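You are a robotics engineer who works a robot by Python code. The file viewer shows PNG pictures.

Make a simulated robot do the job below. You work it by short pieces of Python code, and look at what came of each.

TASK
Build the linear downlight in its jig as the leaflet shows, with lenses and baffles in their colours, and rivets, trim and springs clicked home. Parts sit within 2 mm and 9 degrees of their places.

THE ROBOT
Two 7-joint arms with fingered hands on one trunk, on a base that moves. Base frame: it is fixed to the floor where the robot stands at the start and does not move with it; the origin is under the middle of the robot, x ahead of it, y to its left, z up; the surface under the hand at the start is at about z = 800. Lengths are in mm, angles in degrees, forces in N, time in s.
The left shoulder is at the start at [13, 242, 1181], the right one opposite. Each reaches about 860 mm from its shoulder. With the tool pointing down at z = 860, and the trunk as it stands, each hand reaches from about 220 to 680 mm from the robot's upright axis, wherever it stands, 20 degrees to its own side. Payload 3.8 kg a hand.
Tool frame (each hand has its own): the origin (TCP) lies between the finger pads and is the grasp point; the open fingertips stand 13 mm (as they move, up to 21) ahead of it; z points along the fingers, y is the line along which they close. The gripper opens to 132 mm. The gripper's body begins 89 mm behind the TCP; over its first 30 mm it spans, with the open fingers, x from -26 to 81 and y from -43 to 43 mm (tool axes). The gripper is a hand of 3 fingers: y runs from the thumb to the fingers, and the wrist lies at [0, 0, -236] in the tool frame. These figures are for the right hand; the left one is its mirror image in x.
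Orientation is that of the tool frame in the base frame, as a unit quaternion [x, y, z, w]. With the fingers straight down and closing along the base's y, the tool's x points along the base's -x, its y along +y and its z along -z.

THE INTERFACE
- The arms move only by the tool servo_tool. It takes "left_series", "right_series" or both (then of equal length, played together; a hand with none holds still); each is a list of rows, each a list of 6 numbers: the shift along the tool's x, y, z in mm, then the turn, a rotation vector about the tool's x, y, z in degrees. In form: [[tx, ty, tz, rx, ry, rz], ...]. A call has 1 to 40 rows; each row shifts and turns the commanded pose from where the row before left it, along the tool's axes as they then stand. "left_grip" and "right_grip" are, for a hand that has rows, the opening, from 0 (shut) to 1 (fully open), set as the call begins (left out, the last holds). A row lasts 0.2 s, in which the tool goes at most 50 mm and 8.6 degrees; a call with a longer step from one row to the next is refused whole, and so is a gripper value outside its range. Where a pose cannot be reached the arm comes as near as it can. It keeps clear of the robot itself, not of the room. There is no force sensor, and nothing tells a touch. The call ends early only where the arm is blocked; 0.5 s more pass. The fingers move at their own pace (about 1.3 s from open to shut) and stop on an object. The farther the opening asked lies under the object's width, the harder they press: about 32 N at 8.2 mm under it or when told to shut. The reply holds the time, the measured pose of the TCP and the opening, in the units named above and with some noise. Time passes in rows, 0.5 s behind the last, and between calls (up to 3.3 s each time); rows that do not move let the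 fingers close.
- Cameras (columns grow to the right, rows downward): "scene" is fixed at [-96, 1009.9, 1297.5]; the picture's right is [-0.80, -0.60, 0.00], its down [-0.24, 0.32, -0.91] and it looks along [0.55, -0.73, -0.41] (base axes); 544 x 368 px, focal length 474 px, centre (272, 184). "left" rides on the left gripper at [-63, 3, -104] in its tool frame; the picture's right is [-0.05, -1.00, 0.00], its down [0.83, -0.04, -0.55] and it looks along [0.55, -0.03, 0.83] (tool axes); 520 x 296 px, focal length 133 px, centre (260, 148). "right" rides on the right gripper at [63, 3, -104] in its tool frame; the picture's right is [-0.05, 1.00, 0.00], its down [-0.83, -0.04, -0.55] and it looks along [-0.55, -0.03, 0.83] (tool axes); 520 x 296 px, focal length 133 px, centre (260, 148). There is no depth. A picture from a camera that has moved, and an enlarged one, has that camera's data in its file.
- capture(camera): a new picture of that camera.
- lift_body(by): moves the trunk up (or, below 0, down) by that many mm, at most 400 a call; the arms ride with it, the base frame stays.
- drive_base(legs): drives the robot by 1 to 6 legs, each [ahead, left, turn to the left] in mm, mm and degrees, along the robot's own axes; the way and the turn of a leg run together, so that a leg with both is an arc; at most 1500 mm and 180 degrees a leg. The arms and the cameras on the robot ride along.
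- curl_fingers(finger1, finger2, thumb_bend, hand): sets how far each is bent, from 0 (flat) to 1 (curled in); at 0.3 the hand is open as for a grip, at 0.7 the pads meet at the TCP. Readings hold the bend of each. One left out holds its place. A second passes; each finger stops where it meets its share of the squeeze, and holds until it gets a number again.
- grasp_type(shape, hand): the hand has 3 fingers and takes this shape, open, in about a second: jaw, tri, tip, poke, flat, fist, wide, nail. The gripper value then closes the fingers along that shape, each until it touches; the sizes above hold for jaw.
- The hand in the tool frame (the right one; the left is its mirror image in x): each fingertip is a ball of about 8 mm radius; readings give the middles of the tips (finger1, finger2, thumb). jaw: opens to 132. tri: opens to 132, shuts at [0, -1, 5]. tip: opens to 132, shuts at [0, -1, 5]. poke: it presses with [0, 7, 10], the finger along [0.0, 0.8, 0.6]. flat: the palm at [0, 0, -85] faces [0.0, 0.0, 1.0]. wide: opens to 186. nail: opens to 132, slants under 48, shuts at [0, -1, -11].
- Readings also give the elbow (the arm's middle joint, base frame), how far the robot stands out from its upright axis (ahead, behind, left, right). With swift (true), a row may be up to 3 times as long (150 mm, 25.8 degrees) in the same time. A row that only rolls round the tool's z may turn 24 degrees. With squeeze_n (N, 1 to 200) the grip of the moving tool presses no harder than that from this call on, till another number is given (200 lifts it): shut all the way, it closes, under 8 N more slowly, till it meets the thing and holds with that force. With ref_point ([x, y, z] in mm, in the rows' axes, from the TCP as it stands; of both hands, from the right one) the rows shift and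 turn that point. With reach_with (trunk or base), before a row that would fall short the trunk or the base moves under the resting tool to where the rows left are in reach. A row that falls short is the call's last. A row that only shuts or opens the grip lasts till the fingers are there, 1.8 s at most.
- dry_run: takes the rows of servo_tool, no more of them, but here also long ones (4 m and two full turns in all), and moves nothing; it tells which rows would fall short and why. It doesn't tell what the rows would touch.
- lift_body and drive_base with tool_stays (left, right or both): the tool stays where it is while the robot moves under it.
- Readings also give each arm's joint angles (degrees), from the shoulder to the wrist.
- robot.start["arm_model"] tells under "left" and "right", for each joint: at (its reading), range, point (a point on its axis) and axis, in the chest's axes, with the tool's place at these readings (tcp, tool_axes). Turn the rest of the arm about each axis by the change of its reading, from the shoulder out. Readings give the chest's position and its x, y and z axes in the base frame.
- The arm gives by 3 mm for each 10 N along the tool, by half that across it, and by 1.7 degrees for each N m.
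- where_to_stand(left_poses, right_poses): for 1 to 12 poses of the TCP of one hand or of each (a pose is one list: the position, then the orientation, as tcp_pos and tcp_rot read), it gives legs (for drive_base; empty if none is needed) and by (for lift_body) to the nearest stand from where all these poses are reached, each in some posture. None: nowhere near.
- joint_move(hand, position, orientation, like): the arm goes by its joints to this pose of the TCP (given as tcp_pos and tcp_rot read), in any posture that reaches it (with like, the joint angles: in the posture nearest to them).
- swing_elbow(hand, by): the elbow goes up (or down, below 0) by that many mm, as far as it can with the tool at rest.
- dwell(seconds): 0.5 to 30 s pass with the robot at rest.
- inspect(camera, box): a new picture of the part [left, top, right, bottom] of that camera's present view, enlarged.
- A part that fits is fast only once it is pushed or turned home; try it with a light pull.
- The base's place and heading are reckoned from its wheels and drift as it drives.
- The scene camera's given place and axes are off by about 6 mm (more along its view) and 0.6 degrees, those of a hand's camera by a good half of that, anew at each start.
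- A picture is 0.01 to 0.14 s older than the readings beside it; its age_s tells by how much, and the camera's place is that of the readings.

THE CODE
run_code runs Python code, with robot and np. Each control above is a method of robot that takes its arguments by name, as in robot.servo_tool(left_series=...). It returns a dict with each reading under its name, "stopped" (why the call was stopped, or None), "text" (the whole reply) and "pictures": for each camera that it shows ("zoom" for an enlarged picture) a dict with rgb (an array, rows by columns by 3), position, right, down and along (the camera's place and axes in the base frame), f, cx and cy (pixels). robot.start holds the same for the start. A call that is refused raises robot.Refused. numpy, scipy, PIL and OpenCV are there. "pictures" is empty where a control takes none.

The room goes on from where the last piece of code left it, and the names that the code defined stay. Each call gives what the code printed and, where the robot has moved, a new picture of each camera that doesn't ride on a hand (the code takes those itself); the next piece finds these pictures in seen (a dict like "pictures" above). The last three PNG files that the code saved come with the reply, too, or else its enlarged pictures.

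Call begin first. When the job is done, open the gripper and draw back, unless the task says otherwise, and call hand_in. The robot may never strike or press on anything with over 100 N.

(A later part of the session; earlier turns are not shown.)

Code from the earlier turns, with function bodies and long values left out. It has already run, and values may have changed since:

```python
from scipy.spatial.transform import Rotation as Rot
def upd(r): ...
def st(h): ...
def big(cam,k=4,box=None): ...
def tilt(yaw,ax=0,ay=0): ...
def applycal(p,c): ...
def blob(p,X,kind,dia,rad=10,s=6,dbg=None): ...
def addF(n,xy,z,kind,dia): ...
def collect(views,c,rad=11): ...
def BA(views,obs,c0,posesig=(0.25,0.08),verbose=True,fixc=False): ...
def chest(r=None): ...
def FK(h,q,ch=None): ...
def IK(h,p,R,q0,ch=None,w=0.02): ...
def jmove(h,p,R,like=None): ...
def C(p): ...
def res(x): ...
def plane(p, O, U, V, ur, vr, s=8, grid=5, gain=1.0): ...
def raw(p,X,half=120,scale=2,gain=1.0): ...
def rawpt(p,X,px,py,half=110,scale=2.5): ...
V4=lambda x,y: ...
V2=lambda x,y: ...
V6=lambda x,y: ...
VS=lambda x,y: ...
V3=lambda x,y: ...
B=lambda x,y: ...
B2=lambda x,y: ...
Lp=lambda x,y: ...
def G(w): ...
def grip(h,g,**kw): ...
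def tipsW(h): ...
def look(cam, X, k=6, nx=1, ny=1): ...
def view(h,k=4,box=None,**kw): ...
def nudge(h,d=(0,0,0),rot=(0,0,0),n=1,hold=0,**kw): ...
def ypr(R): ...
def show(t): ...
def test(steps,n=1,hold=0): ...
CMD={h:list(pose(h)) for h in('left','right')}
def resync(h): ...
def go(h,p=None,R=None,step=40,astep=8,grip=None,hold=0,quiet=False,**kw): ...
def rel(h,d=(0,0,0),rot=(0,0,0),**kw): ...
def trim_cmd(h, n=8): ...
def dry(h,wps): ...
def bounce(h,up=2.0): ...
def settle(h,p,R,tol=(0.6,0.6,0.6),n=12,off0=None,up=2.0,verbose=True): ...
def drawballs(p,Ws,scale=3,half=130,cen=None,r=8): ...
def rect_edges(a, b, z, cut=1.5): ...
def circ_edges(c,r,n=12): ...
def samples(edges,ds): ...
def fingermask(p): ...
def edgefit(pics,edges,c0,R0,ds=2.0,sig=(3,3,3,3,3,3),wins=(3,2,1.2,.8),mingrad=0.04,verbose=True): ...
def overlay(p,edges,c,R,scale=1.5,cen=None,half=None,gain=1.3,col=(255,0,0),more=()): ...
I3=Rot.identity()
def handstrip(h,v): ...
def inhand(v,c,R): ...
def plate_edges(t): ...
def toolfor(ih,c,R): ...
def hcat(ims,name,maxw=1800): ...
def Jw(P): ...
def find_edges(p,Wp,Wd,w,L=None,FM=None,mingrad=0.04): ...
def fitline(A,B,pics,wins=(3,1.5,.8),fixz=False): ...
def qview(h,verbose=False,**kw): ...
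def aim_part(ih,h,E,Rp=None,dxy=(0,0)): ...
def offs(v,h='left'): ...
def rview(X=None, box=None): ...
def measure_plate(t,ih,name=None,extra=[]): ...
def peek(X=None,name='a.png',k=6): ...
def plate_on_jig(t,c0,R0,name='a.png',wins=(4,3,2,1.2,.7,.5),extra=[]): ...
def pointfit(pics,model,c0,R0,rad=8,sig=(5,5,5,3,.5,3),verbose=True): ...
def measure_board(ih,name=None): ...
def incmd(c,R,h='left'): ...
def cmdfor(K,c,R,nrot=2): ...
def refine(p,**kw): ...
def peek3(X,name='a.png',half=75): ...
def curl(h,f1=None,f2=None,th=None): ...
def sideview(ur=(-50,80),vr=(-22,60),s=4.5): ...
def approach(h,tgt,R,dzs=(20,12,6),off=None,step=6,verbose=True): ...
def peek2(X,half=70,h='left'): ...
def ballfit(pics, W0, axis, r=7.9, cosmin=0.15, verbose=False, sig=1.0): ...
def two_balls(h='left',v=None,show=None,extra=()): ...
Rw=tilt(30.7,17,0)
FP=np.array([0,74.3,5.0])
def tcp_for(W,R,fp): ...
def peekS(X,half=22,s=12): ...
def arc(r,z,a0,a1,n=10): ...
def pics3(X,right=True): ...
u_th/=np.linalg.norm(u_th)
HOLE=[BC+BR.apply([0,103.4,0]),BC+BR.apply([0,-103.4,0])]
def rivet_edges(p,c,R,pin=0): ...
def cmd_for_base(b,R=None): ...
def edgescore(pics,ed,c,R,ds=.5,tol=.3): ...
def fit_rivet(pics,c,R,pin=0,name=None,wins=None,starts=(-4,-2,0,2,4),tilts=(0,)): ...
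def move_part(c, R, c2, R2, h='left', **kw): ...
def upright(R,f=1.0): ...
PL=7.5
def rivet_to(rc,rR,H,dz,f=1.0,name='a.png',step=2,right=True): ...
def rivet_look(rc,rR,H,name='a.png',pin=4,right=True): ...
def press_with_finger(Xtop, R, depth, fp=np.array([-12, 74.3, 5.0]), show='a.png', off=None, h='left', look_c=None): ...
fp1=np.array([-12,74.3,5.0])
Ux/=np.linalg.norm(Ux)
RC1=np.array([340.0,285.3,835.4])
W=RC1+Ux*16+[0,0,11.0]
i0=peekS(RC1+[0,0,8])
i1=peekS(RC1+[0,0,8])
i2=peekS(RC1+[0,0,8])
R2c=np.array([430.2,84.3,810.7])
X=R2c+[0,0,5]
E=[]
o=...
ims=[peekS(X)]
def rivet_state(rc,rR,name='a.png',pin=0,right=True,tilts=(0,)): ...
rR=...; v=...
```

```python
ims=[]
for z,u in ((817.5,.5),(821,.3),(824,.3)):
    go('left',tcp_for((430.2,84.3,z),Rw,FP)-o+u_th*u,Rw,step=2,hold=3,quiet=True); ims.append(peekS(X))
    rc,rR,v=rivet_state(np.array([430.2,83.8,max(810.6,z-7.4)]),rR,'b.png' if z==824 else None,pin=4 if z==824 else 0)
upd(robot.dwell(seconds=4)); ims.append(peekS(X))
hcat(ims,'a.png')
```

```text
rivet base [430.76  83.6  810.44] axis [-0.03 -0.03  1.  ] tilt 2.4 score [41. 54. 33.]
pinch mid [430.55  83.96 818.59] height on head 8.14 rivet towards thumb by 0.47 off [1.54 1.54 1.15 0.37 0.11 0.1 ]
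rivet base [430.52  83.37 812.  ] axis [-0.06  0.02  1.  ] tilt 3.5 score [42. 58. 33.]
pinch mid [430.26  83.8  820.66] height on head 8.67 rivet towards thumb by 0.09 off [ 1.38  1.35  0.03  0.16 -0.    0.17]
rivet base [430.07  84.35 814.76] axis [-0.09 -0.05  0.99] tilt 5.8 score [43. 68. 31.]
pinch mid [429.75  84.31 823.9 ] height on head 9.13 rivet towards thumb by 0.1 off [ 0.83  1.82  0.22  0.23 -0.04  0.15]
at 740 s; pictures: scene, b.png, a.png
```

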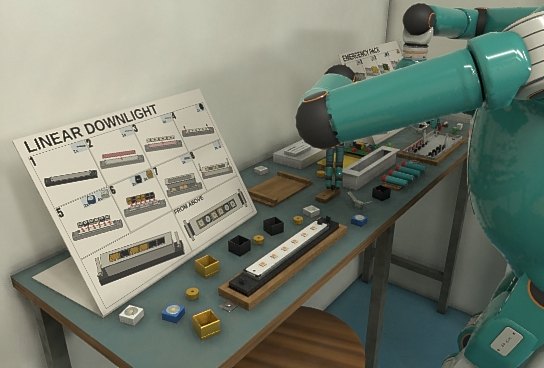

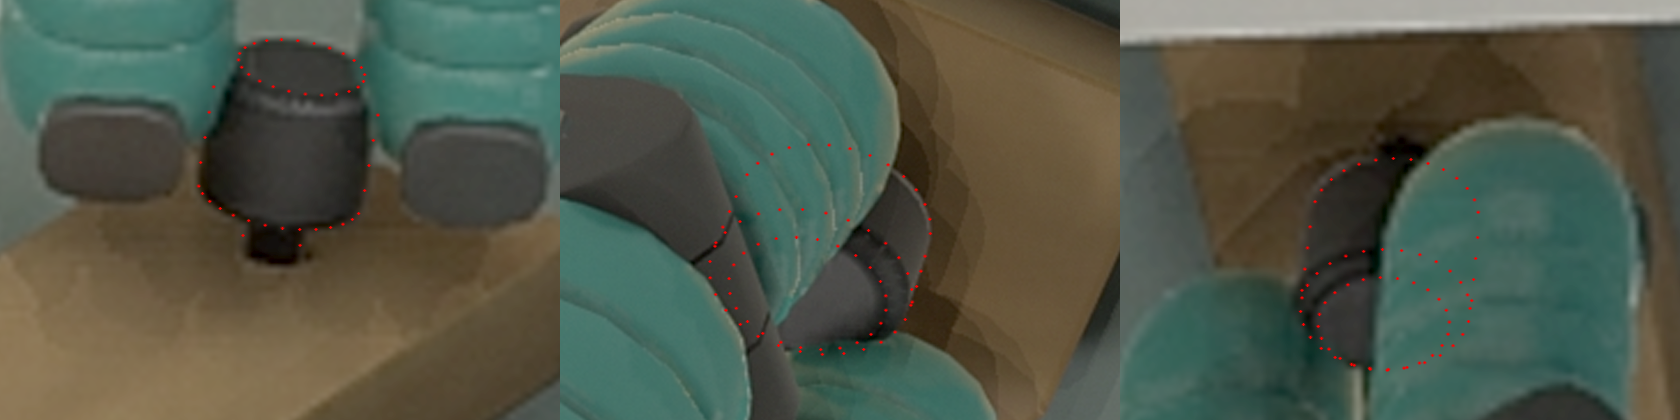

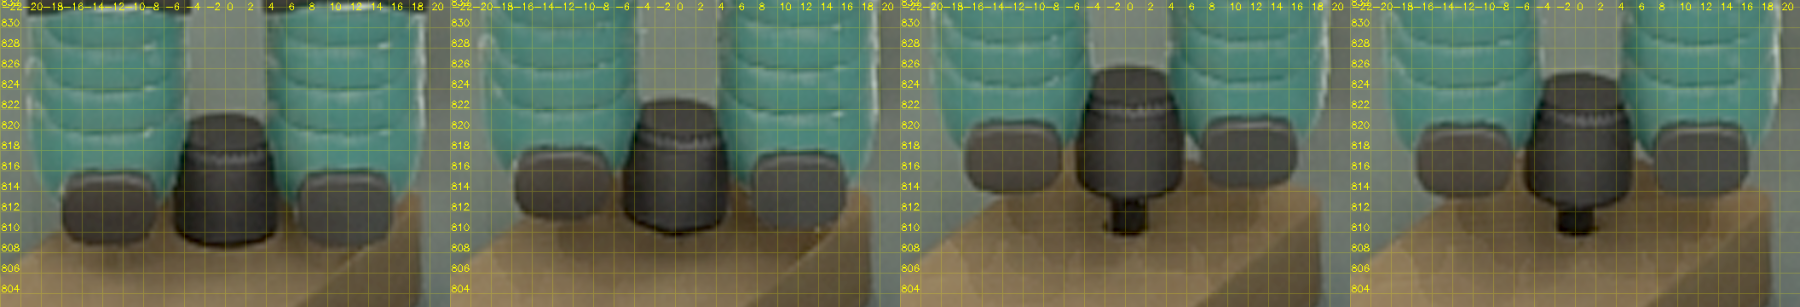

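```python
import inspect as _i
print(u_th)
rc,rR,v=rivet_state(rc,rR,'a.png',pin=0,right=False)
base=tcp_for((430.2,84.3,824),Rw,FP)-o+u_th*.3
go('left',base+u_th*1.9+[0,0,-6],Rw,step=1.5,hold=3,quiet=True)
i1=peekS((430.1,83.9,815))
go('left',base+u_th*1.9+[0,0,-12],Rw,step=1.5,hold=3,quiet=True)
i2=peekS((430.1,83.9,815))
hcat([i1,i2],'b.png')
rc,rR,v=rivet_state(np.array([430.1,83.9,811.5]),rR,'c.png',pin=0,right=False,tilts=(0,8,-8))
```

```text
[ 0.51 -0.86  0.  ]
rivet base [430.21  83.72 814.99] axis [-0.07 -0.    1.  ] tilt 3.8 score [42. 65.]
pinch mid [429.8   84.39 823.92] height on head 8.93 rivet towards thumb by 0.52 off [ 0.87  1.89  0.22  0.24 -0.05  0.15]
rivet base [431.17  82.21 809.82] axis [-0.03 -0.03  1.  ] tilt 2.3 score [40. 49.]
pinch mid [430.63  82.91 818.33] height on head 8.5 rivet towards thumb by 0.99 off [0.85 1.54 5.29 1.18 0.52 0.02]
at 744 s; pictures: scene, a.png, b.png, c.png
```

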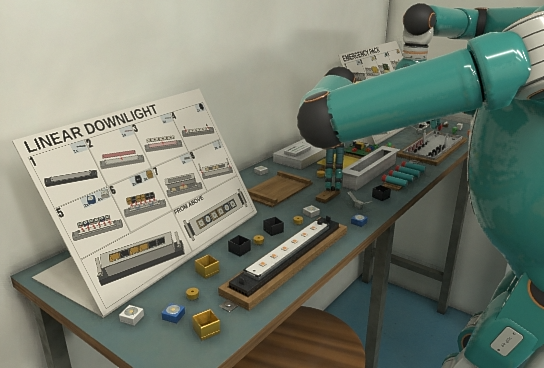

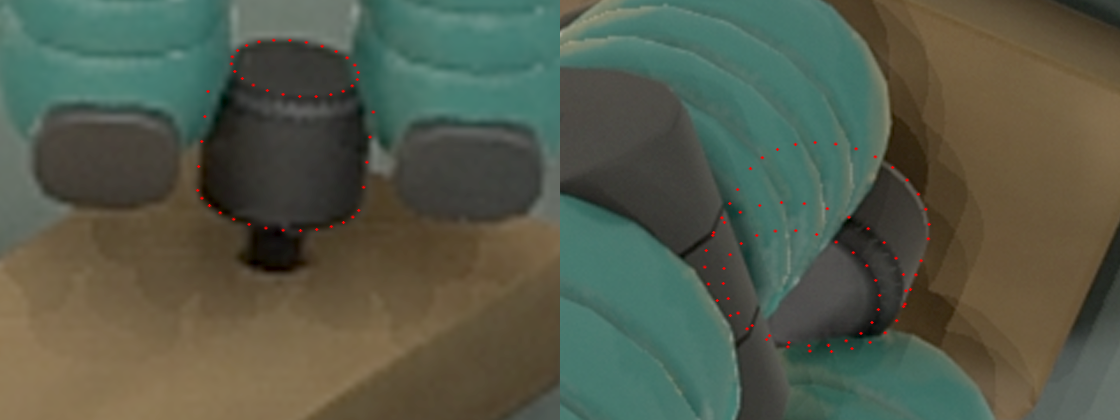

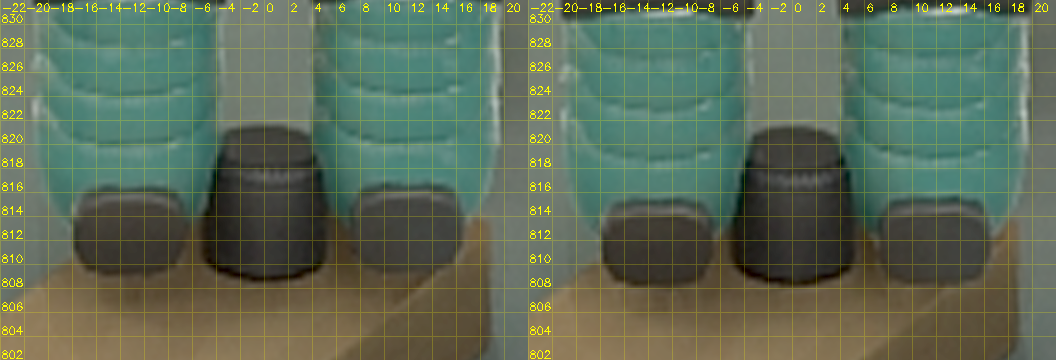

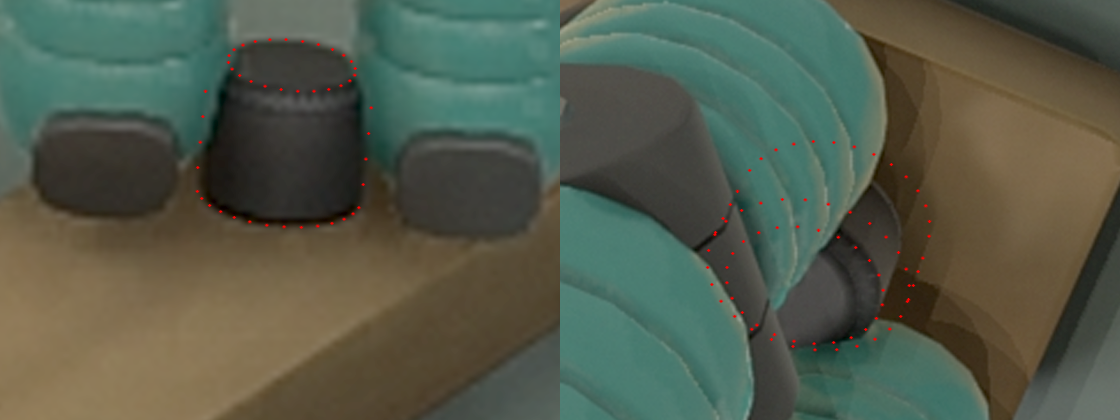

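```python
go('left',base+u_th*1.9+[0,0,-4],Rw,step=1.5,hold=2,quiet=True)
go('left',base+u_th*1.9+[0,0,-1.5],Rw,step=1.0,hold=4,quiet=True)
rc,rR,v=rivet_state(np.array([430.1,83.9,815]),Rot.from_rotvec(np.cross([0,0,1],u_th)*12,degrees=True),'c.png',pin=0,right=False,tilts=(0,8,-8))
hcat([peekS((430.1,83.9,815))],'b.png')
```

```text
rivet base [430.87  83.13 814.19] axis [ 0.   -0.08  1.  ] tilt 4.9 score [39. 63.]
pinch mid [431.07  82.75 822.53] height on head 8.35 rivet towards thumb by 0.19 off [1.19 1.89 0.34 0.17 0.07 0.11]
at 749 s; pictures: scene, c.png, b.png
```

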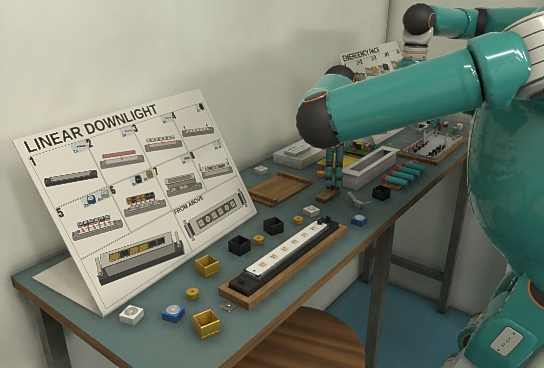

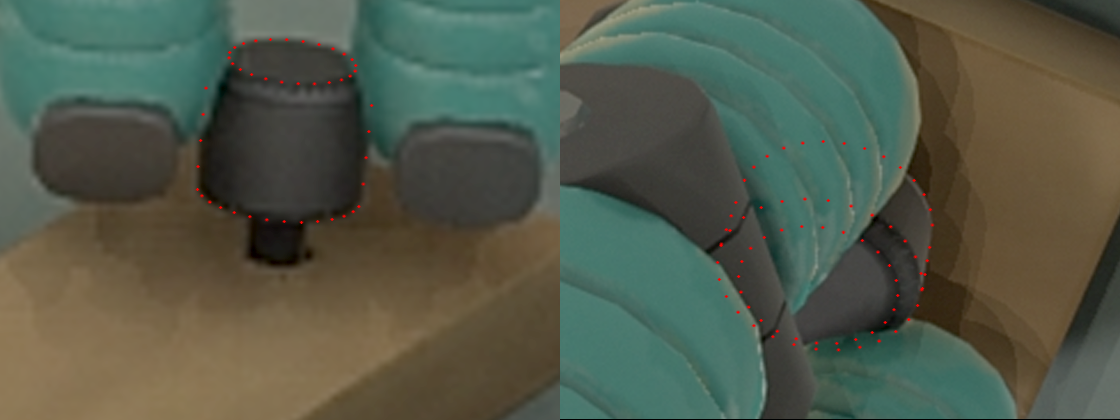

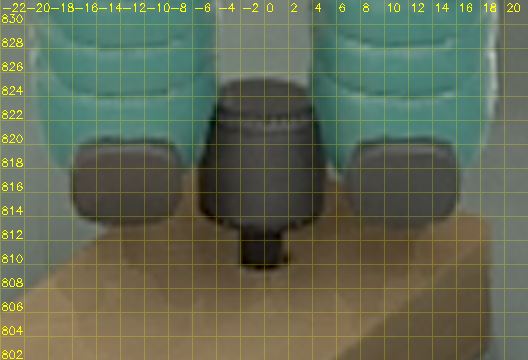

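```python
go('left',base+u_th*3.4+[0,0,-1.5],Rw,step=.75,hold=2,quiet=True)
i0=peekS((430.1,83.9,815))
go('left',base+u_th*3.2+[0,0,-6],Rw,step=1.5,hold=2,quiet=True)
i1=peekS((430.1,83.9,815))
go('left',base+u_th*3.0+[0,0,-11.5],Rw,step=1.5,hold=3,quiet=True)
i2=peekS((430.1,83.9,815))
hcat([i0,i1,i2],'b.png')
go('left',base+u_th*3.0+[0,0,-4],Rw,step=1.5,hold=2,quiet=True)
go('left',base+u_th*3.0+[0,0,-1.5],Rw,step=1.0,hold=4,quiet=True)
rc,rR,v=rivet_state(np.array([430.8,83.0,815]),Rot.from_rotvec(np.cross([0,0,1],u_th)*12,degrees=True),'c.png',pin=0,right=False,tilts=(0,8,-8))
```

```text
rivet base [430.18  82.92 814.6 ] axis [ 0.04 -0.16  0.99] tilt 9.7 score [46. 42.]
pinch mid [430.95  81.6  822.72] height on head 8.25 rivet towards thumb by -0.19 off [0.48 1.66 0.48 0.2  0.09 0.08]
at 758 s; pictures: scene, b.png, c.png
```

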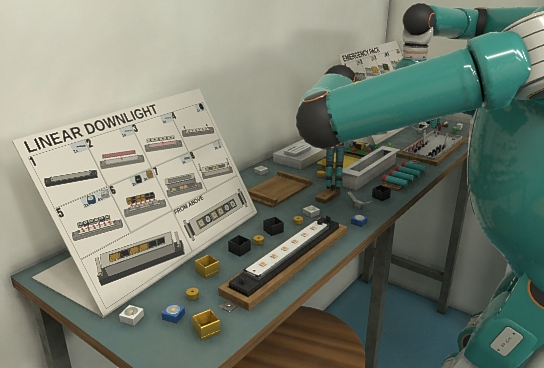

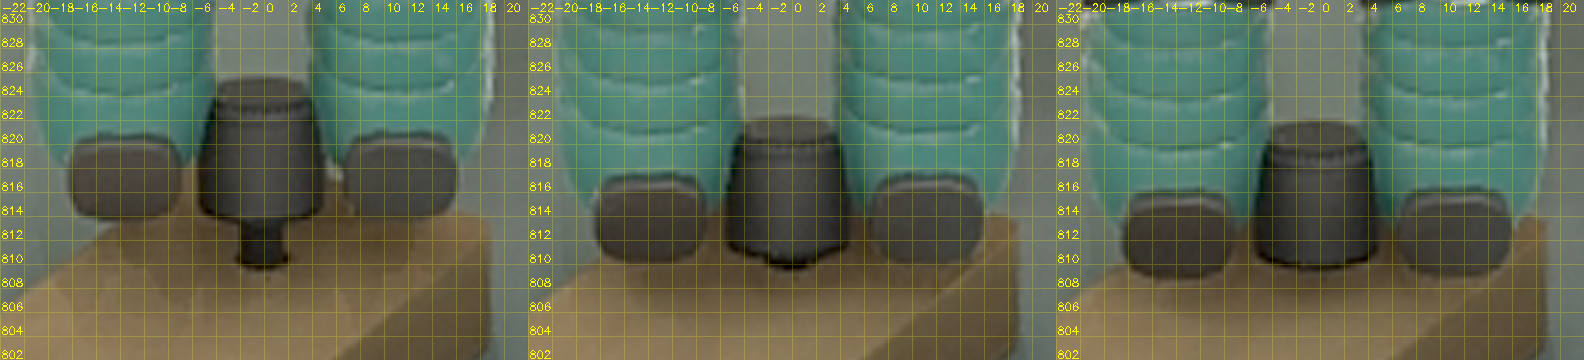

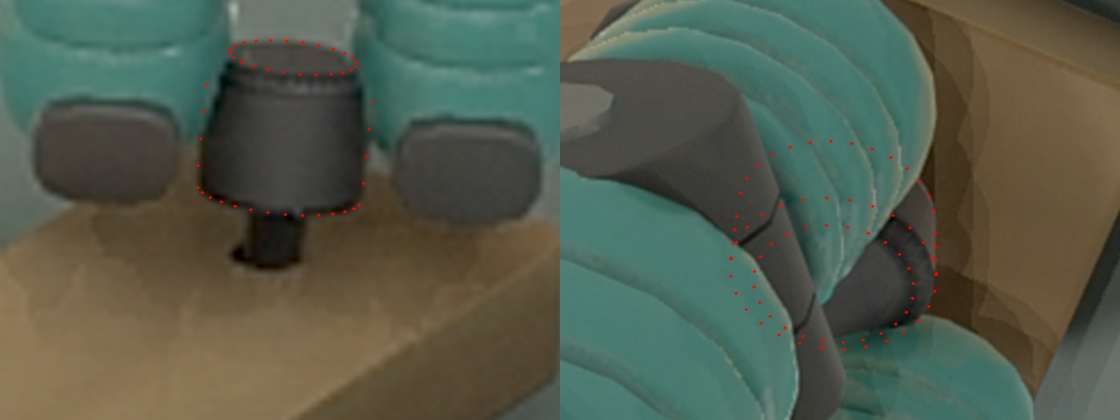

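```python
go('left',base+u_th*3.0+[0,0,0.5],Rw,step=1,hold=1,quiet=True)
go('left',base+u_th*-0.3+[0,0,0.5],Rw,step=.8,hold=3,quiet=True)
rc,rR,v=rivet_state(np.array([430.1,83.9,816.6]),Rot.identity(),'a.png',pin=0,right=False,tilts=(0,8,-8))
hcat([peekS((430.1,83.9,815))],'b.png')
```

```text
rivet base [430.23  83.45 816.41] axis [-0.02 -0.01  1.  ] tilt 1.1 score [41. 47.]
pinch mid [429.91  84.5  825.33] height on head 8.91 rivet towards thumb by 1.08 off [ 1.09  1.72  1.14  0.25 -0.08  0.12]
at 761 s; pictures: scene, a.png, b.png
```

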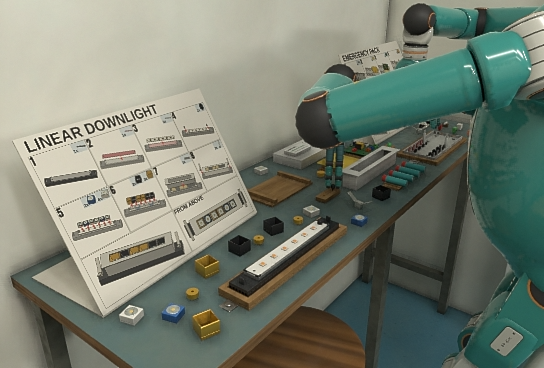

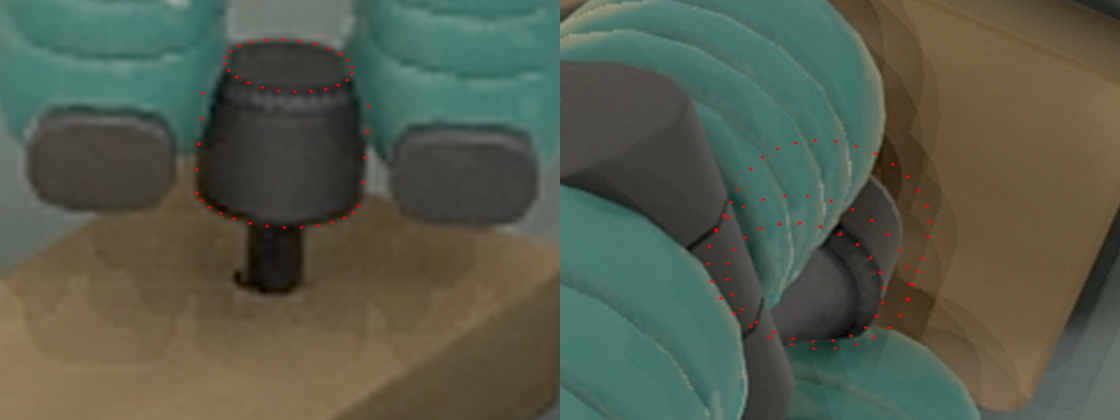

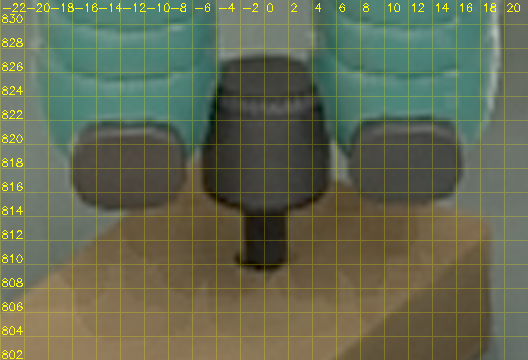

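```python
b2=base+u_th*0.1
go('left',b2+[0,0,3.5],Rw,step=.8,hold=4,quiet=True)
i0=peekS((430.1,83.9,817))
sh=np.array([-0.86,-0.51,0])*4.2
go('left',b2+sh+[0,0,3.5],Rw,step=1,hold=2,quiet=True)
X=np.array([430.1,83.9,817])+sh
i1=peekS(X)
go('left',b2+sh+[0,0,-1.0],Rw,step=.75,hold=3,quiet=True)
i2=peekS(X)
hcat([i0,i1,i2],'b.png')
rc,rR,v=rivet_state(X+[0,0,1.2],Rot.identity(),'a.png',pin=8,right=False,tilts=(0,))
```

```text
rivet base [425.41  83.08 818.03] axis [ 0.1  -0.08  0.99] tilt 7.4 score [52. 55.]
pinch mid [426.71  82.23 824.79] height on head 6.9 rivet towards thumb by -0.58 off [1.38 1.8  1.69 0.52 0.13 0.1 ]
at 768 s; pictures: scene, b.png, a.png
```

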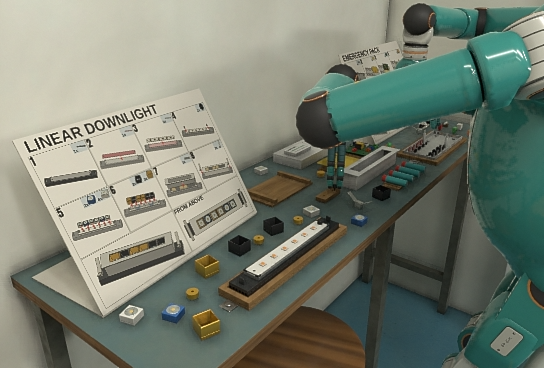

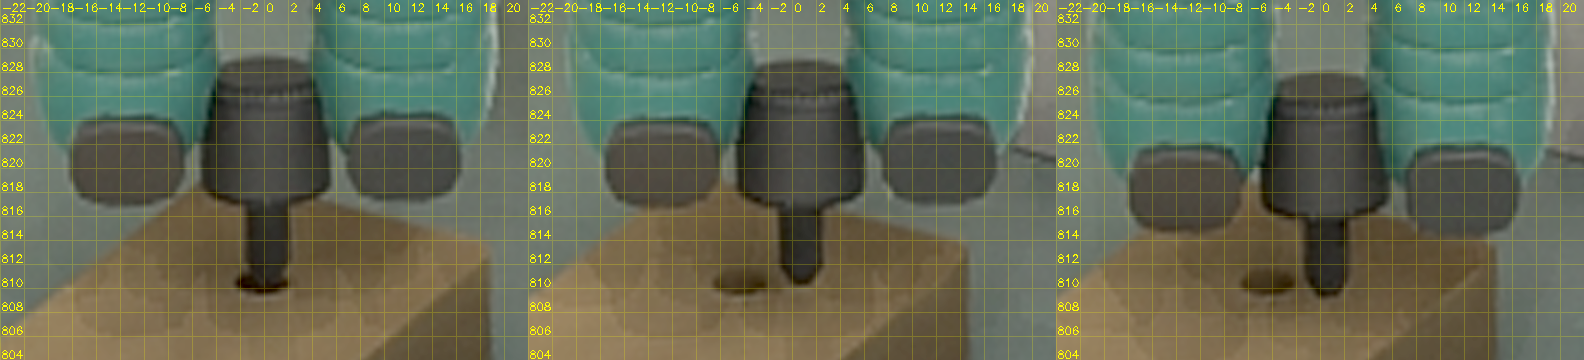

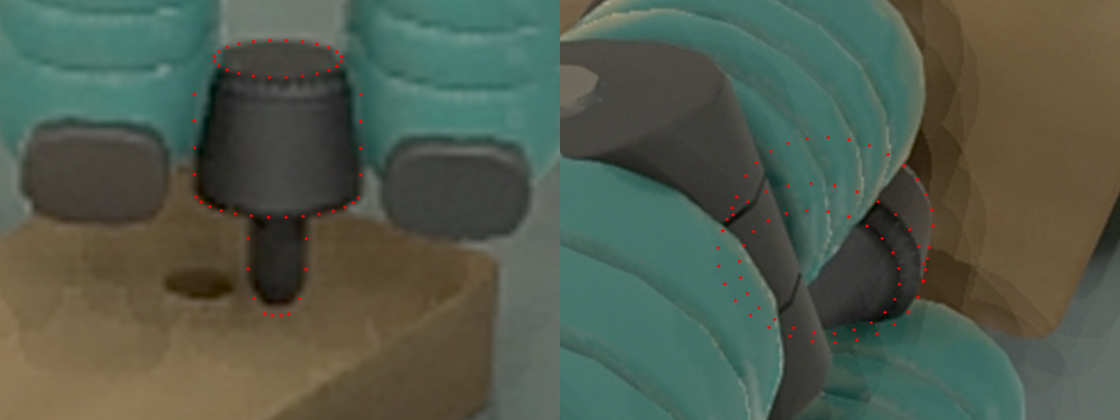

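```python
go('left',b2+sh-u_th*2.3+[0,0,-1.3],Rw,step=.6,hold=3,quiet=True)
rc,rR,v=rivet_state(rc-u_th*1.0,Rot.identity(),'a.png',pin=8,right=False,tilts=(0,5,-5))
go('left',b2+sh-u_th*2.3+[0,0,4],Rw,step=1,hold=12,quiet=True)
rc,rR,v=rivet_state(rc+[0,0,4],rR,'b.png',pin=8,right=False,tilts=(0,5,-5))
```

```text
rivet base [425.05  83.63 817.92] axis [-0.02  0.05  1.  ] tilt 2.8 score [56. 45.]
pinch mid [425.53  83.8  824.76] height on head 6.84 rivet towards thumb by -0.43 off [1.45 1.41 1.89 0.57 0.17 0.16]
rivet base [424.82  84.4  820.87] axis [ 0.05 -0.08  1.  ] tilt 5.7 score [56. 49.]
pinch mid [425.61  83.59 828.34] height on head 7.55 rivet towards thumb by -0.35 off [ 1.42  1.34  0.66  0.23 -0.05  0.14]
at 774 s; pictures: scene, a.png, b.png
```

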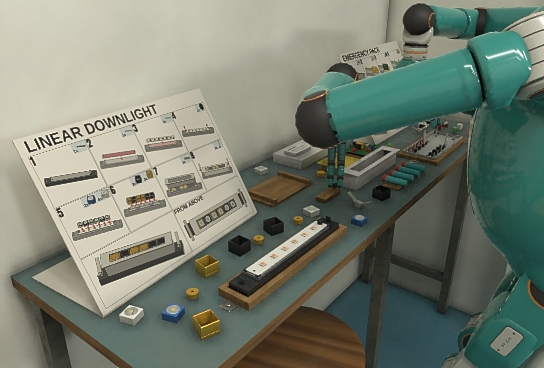

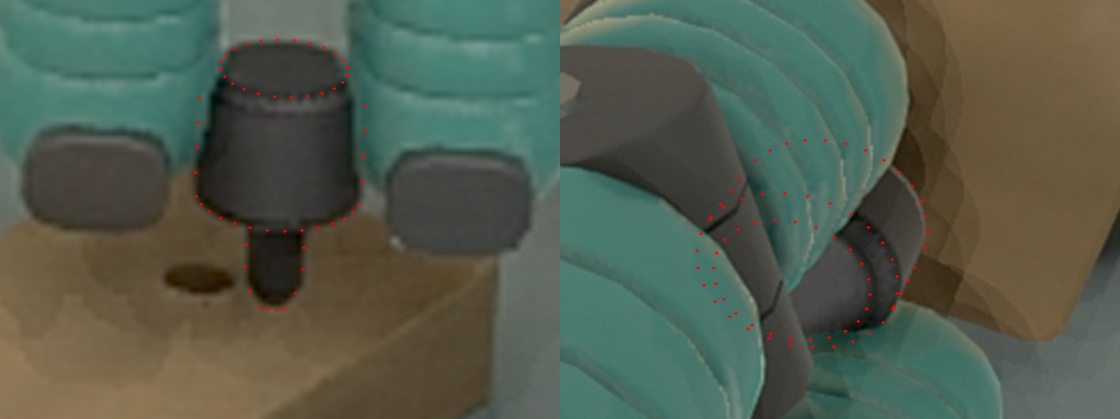

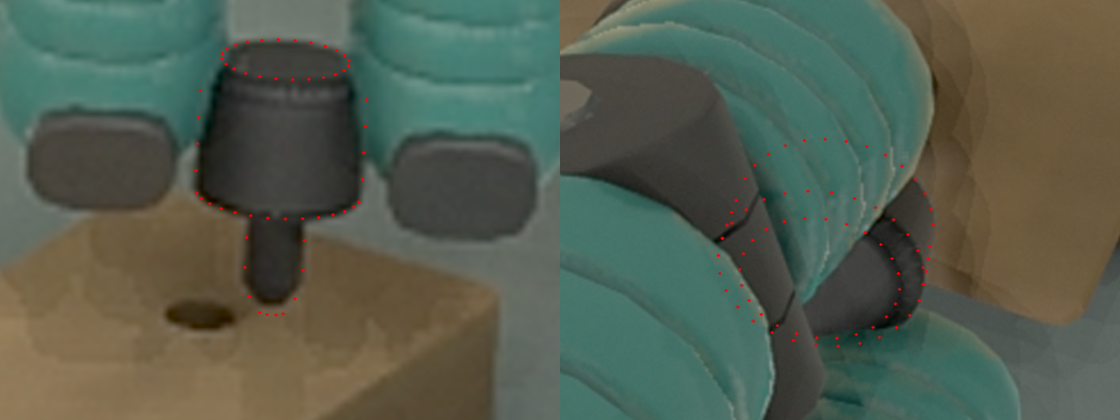

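```python
T0=CMD['left'][0].copy(); d_in=rc-T0
rel('left',[0,0,45],step=6,quiet=True)
tgt=HOLE[0]+[0,0,30]
p=tgt-d_in
go('left',[ (T0[0]+p[0])/2,(T0[1]+p[1])/2,p[2]],step=11,quiet=True)
go('left',p,step=11,hold=3,quiet=True)
go('right',(340,150,900),tilt(90),step=40,hold=2)
rc=tgt.copy()
rc,rR,v=rivet_state(rc,rR,'a.png',pin=8,right=True,tilts=(0,5,-5))
```

```text
go: off by [-2.1 -2.9 -1.1] [ 0.    0.   -0.16]
rivet base [339.66 490.48 864.92] axis [-0.08 -0.19  0.98] tilt 11.9 score [27. 50. 17.]
pinch mid [338.48 488.95 873.36] height on head 8.64 rivet towards thumb by 0.35 off [-0.28 -1.01  1.2   0.21  0.16  0.14]
at 789 s; pictures: scene, a.png
```

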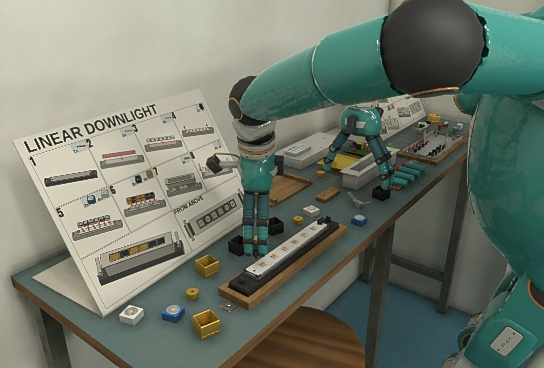

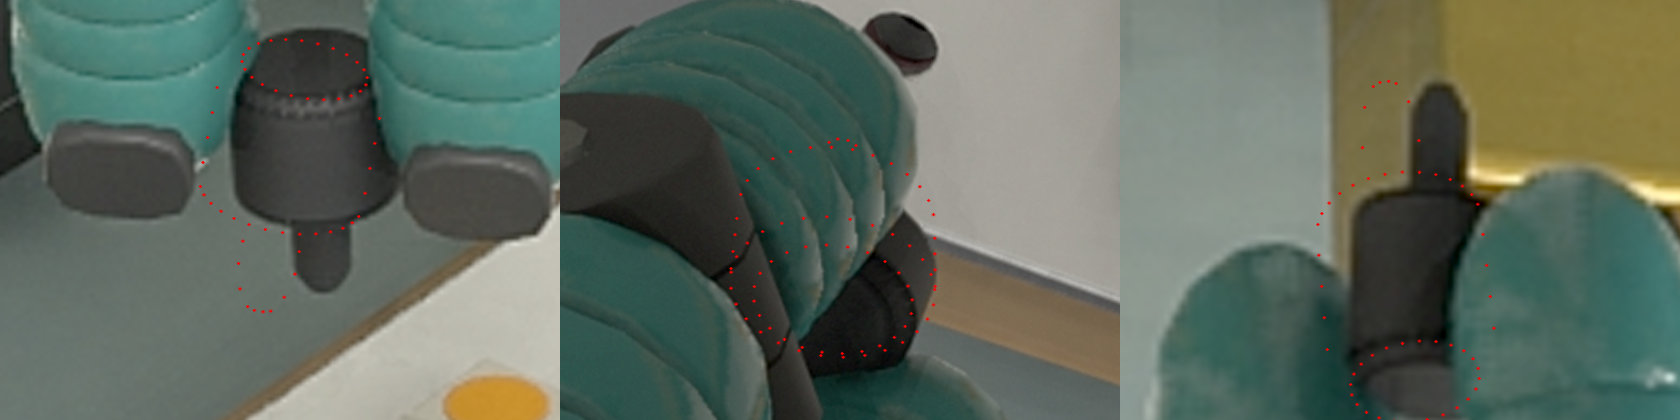

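```python
def rivet_fit2(name='a.png',pin=8,h0=7.5,R0=None):
    P,v=pics3(CMD['left'][0]+CMD['left'][1].apply(FP)-[0,0,6],True)
    T,Rt=v['tcpm']; m=T+Rt.apply(FP); best=None
    for dx in (-1,0,1):
      for rv in ([0,0,0],[5,0,0],[-5,0,0],[0,5,0],[0,-5,0]):
        R1=Rot.from_rotvec(rv,degrees=True); c1=m+Rt.apply([dx,0,0])-R1.apply([0,0,h0])
        for w in ((1.5,1),(.8,.5),(.5,.4)):
            ed={i:rivet_edges(p,c1,R1,pin) for i,p in enumerate(P)}
            c1,R1=edgefit(P,ed,c1,R1,ds=.5,sig=(2,2,2,10,10,.1),wins=w,verbose=False,mingrad=.03)
        sc=edgescore(P,ed,c1,R1)
        if best is None or sum(sc)>sum(best[0]): best=(sc,c1,R1)
    c,R=fit_rivet(P,best[1],best[2],pin,name,starts=(0,))
    print('pinch in rivet',R.inv().apply(m-c),'off',offs(v),'tip rel hole',c+R.apply([0,0,-PL])-HOLE[0])
    return c,R
rc,rR=rivet_fit2()
```

```text
rivet base [338.22 488.31 866.32] axis [0.02 0.03 1.  ] tilt 2.2 score [54. 62. 18.]
pinch in rivet [0.15 0.34 7.09] off [-0.23 -1.1   1.21  0.22  0.16  0.14] tip rel hole [-1.43 -4.04 23.58]
at 790 s; pictures: scene, a.png
```

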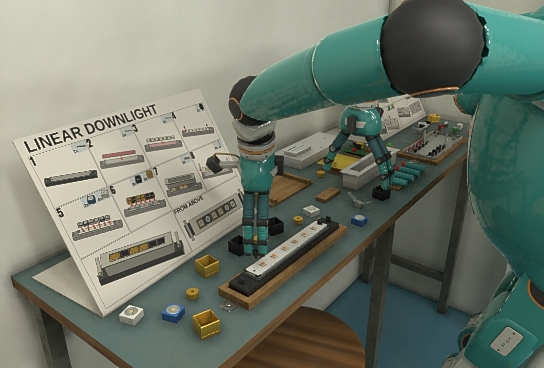

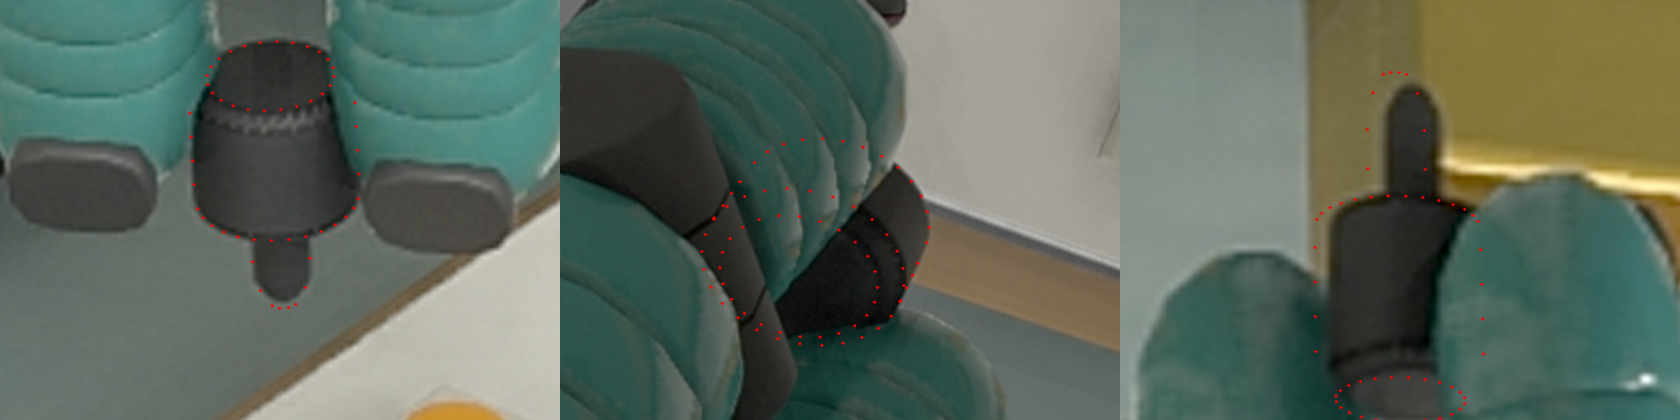

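```python
move_part(rc,rR,HOLE[0]+[0,0,PL+4]+rR.apply([0,0,PL])*[1,1,0],rR,step=3,hold=4,quiet=True)
rc,rR=rivet_fit2()
```

```text
rivet base [339.25 493.45 845.97] axis [ 0.06 -0.03  1.  ] tilt 3.8 score [58. 52. 22.]
pinch in rivet [ 0.29 -0.09  8.05] off [-0.19 -0.84  1.45  0.2   0.09  0.14] tip rel hole [-0.68  1.53  3.25]
at 795 s; pictures: scene, a.png
```

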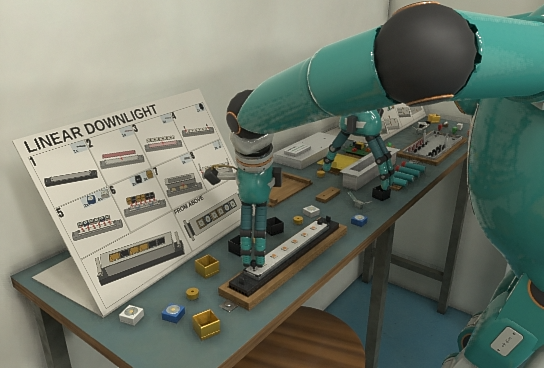

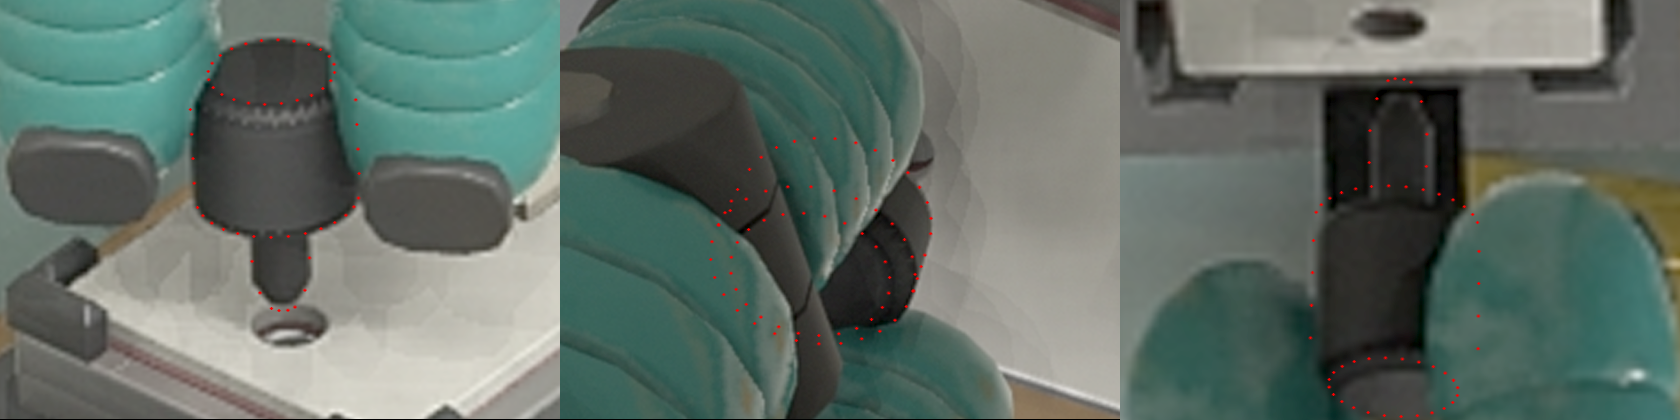

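```python
def two(X,name='a.png',half=12,marks=()):
    a=look('scene',X); vr=view('right',3,[0,0,520,296],verbose=False); b=applycal(look('right',X),vr['dc']); ims=[]
    for p in (a,b):
        o_=np.array(p['position']); d=np.array(X)-o_; d[2]=0; d/=np.linalg.norm(d); U=np.cross(d,[0,0,1])
        im=plane(p,[X[0],X[1],0],U,(0,0,1),(-half,half),(X[2]-8,X[2]+22),20,2,1.6); ims.append(im); print(p['cam'],'U',U,'elev',np.degrees(np.arctan2(o_[2]-X[2],np.linalg.norm((o_-X)[:2]))))
    hcat(ims,name); return a,b
a,b=two(HOLE[0])
```

```text
scene U [-0.76 -0.65  0.  ] elev 34.44328943434673
right U [ 1.   -0.01  0.  ] elev 22.201122244699622
at 795 s; pictures: scene, a.png
```

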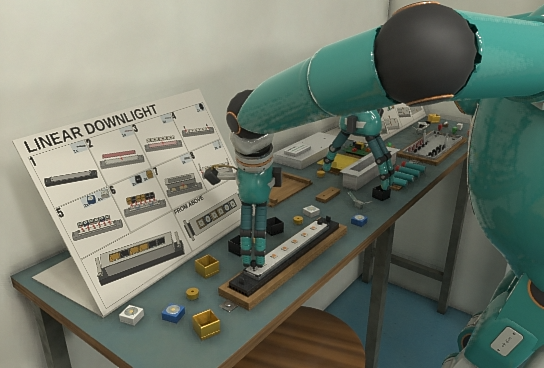

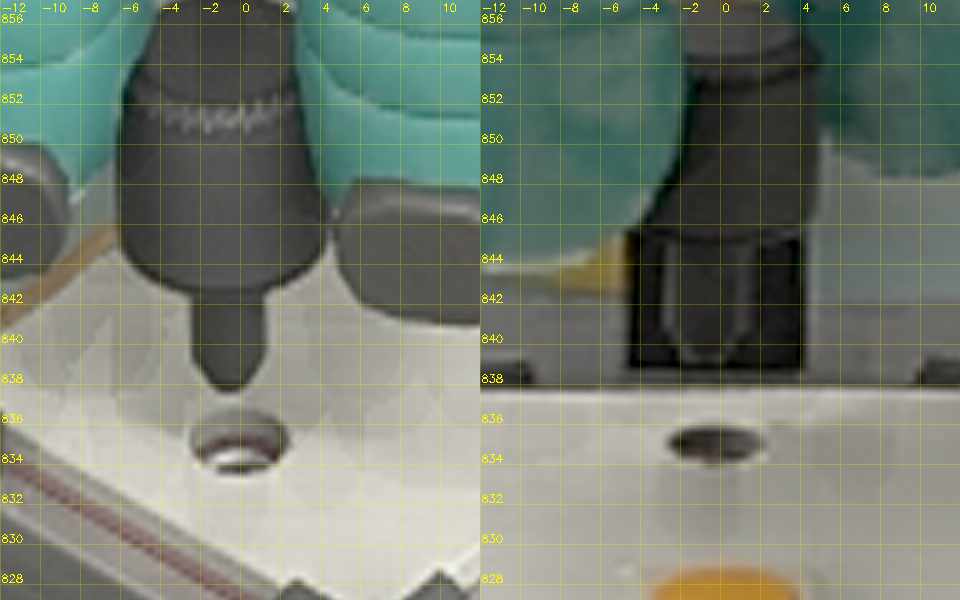

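```python
rel('left',[0.45,-1.25,-2.6],step=1,hold=4,quiet=True)
a,b=two(HOLE[0])
```

```text
scene U [-0.76 -0.65  0.  ] elev 34.44328943434673
right U [ 1.   -0.01  0.  ] elev 22.200880049941656
at 798 s; pictures: scene, a.png
```

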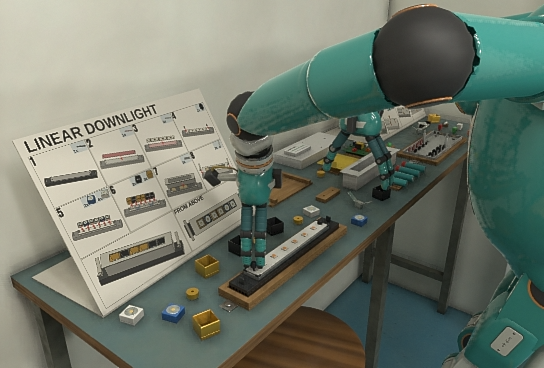

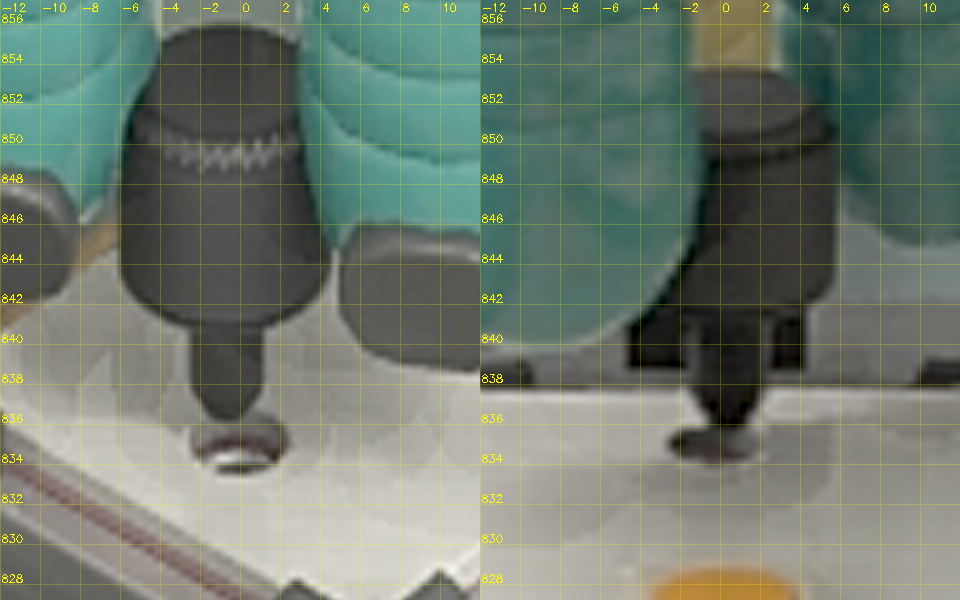

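```python
rel('left',[-0.35,-0.35,-0.3],step=1,hold=2,quiet=True)
rel('left',[0,0,-4],step=1,hold=3,quiet=True)
a,b=two(HOLE[0],'a.png')
v=qview('left'); print(offs(v))
```

```text
scene U [-0.76 -0.65  0.  ] elev 34.44328943434673
right U [ 1.   -0.01  0.  ] elev 22.2029653686547
[-0.4  -0.85  1.14  0.22  0.07  0.11]
at 802 s; pictures: scene, a.png
```

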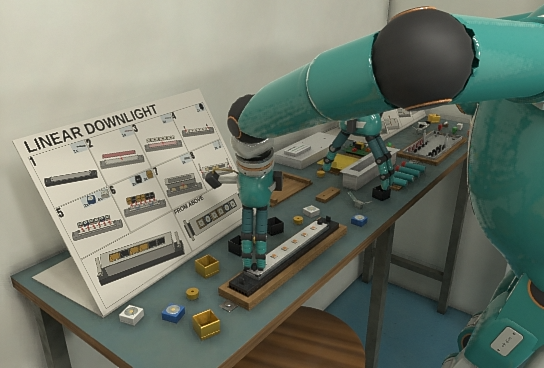

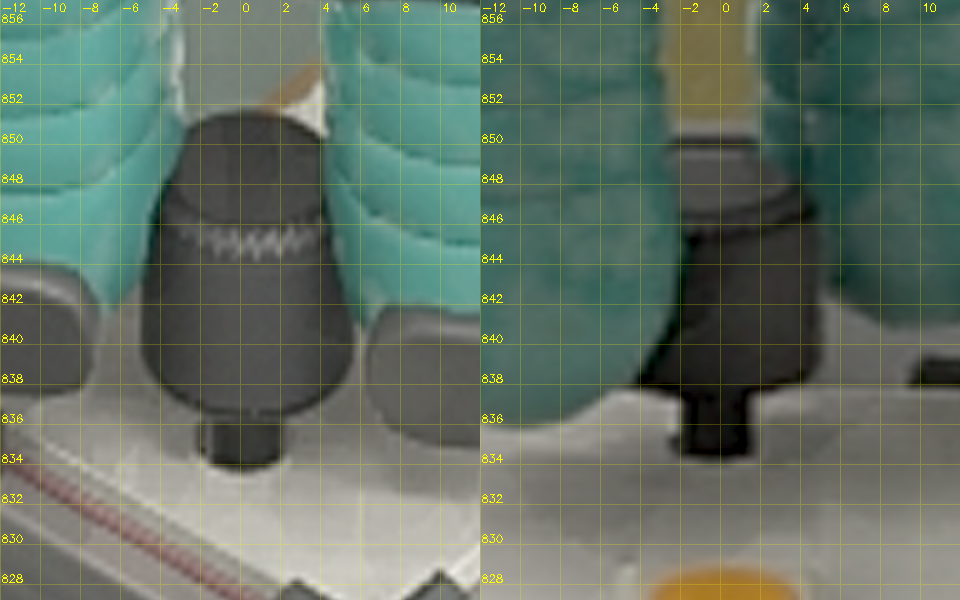

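```python
T,Rt=v['tcpm']; m=T+Rt.apply(FP); print('pinch',m)
dz=845.3-m[2]; print(dz)
rel('left',[0,0,dz],step=.8,hold=3,quiet=True)
i0=peekS(HOLE[0]+[0,0,4]); v=qview('left'); print(offs(v))
rel('left',-u_th*3.5+[0,0,0.2],step=.7,hold=3,quiet=True)
i1=peekS(HOLE[0]+[0,0,4]); v=qview('left'); print(offs(v))
hcat([i0,i1],'b.png')
a,b=two(HOLE[0],'a.png')
```

```text
pinch [339.96 491.58 846.79]
-1.4942543825093253
[-0.34 -0.79  0.61  0.2   0.09  0.13]
[-0.3  -1.33  1.39  0.2   0.05  0.09]
scene U [-0.76 -0.65  0.  ] elev 34.44328943434673
right U [ 1.   -0.01  0.  ] elev 22.201247314963155
at 807 s; pictures: scene, b.png, a.png
```

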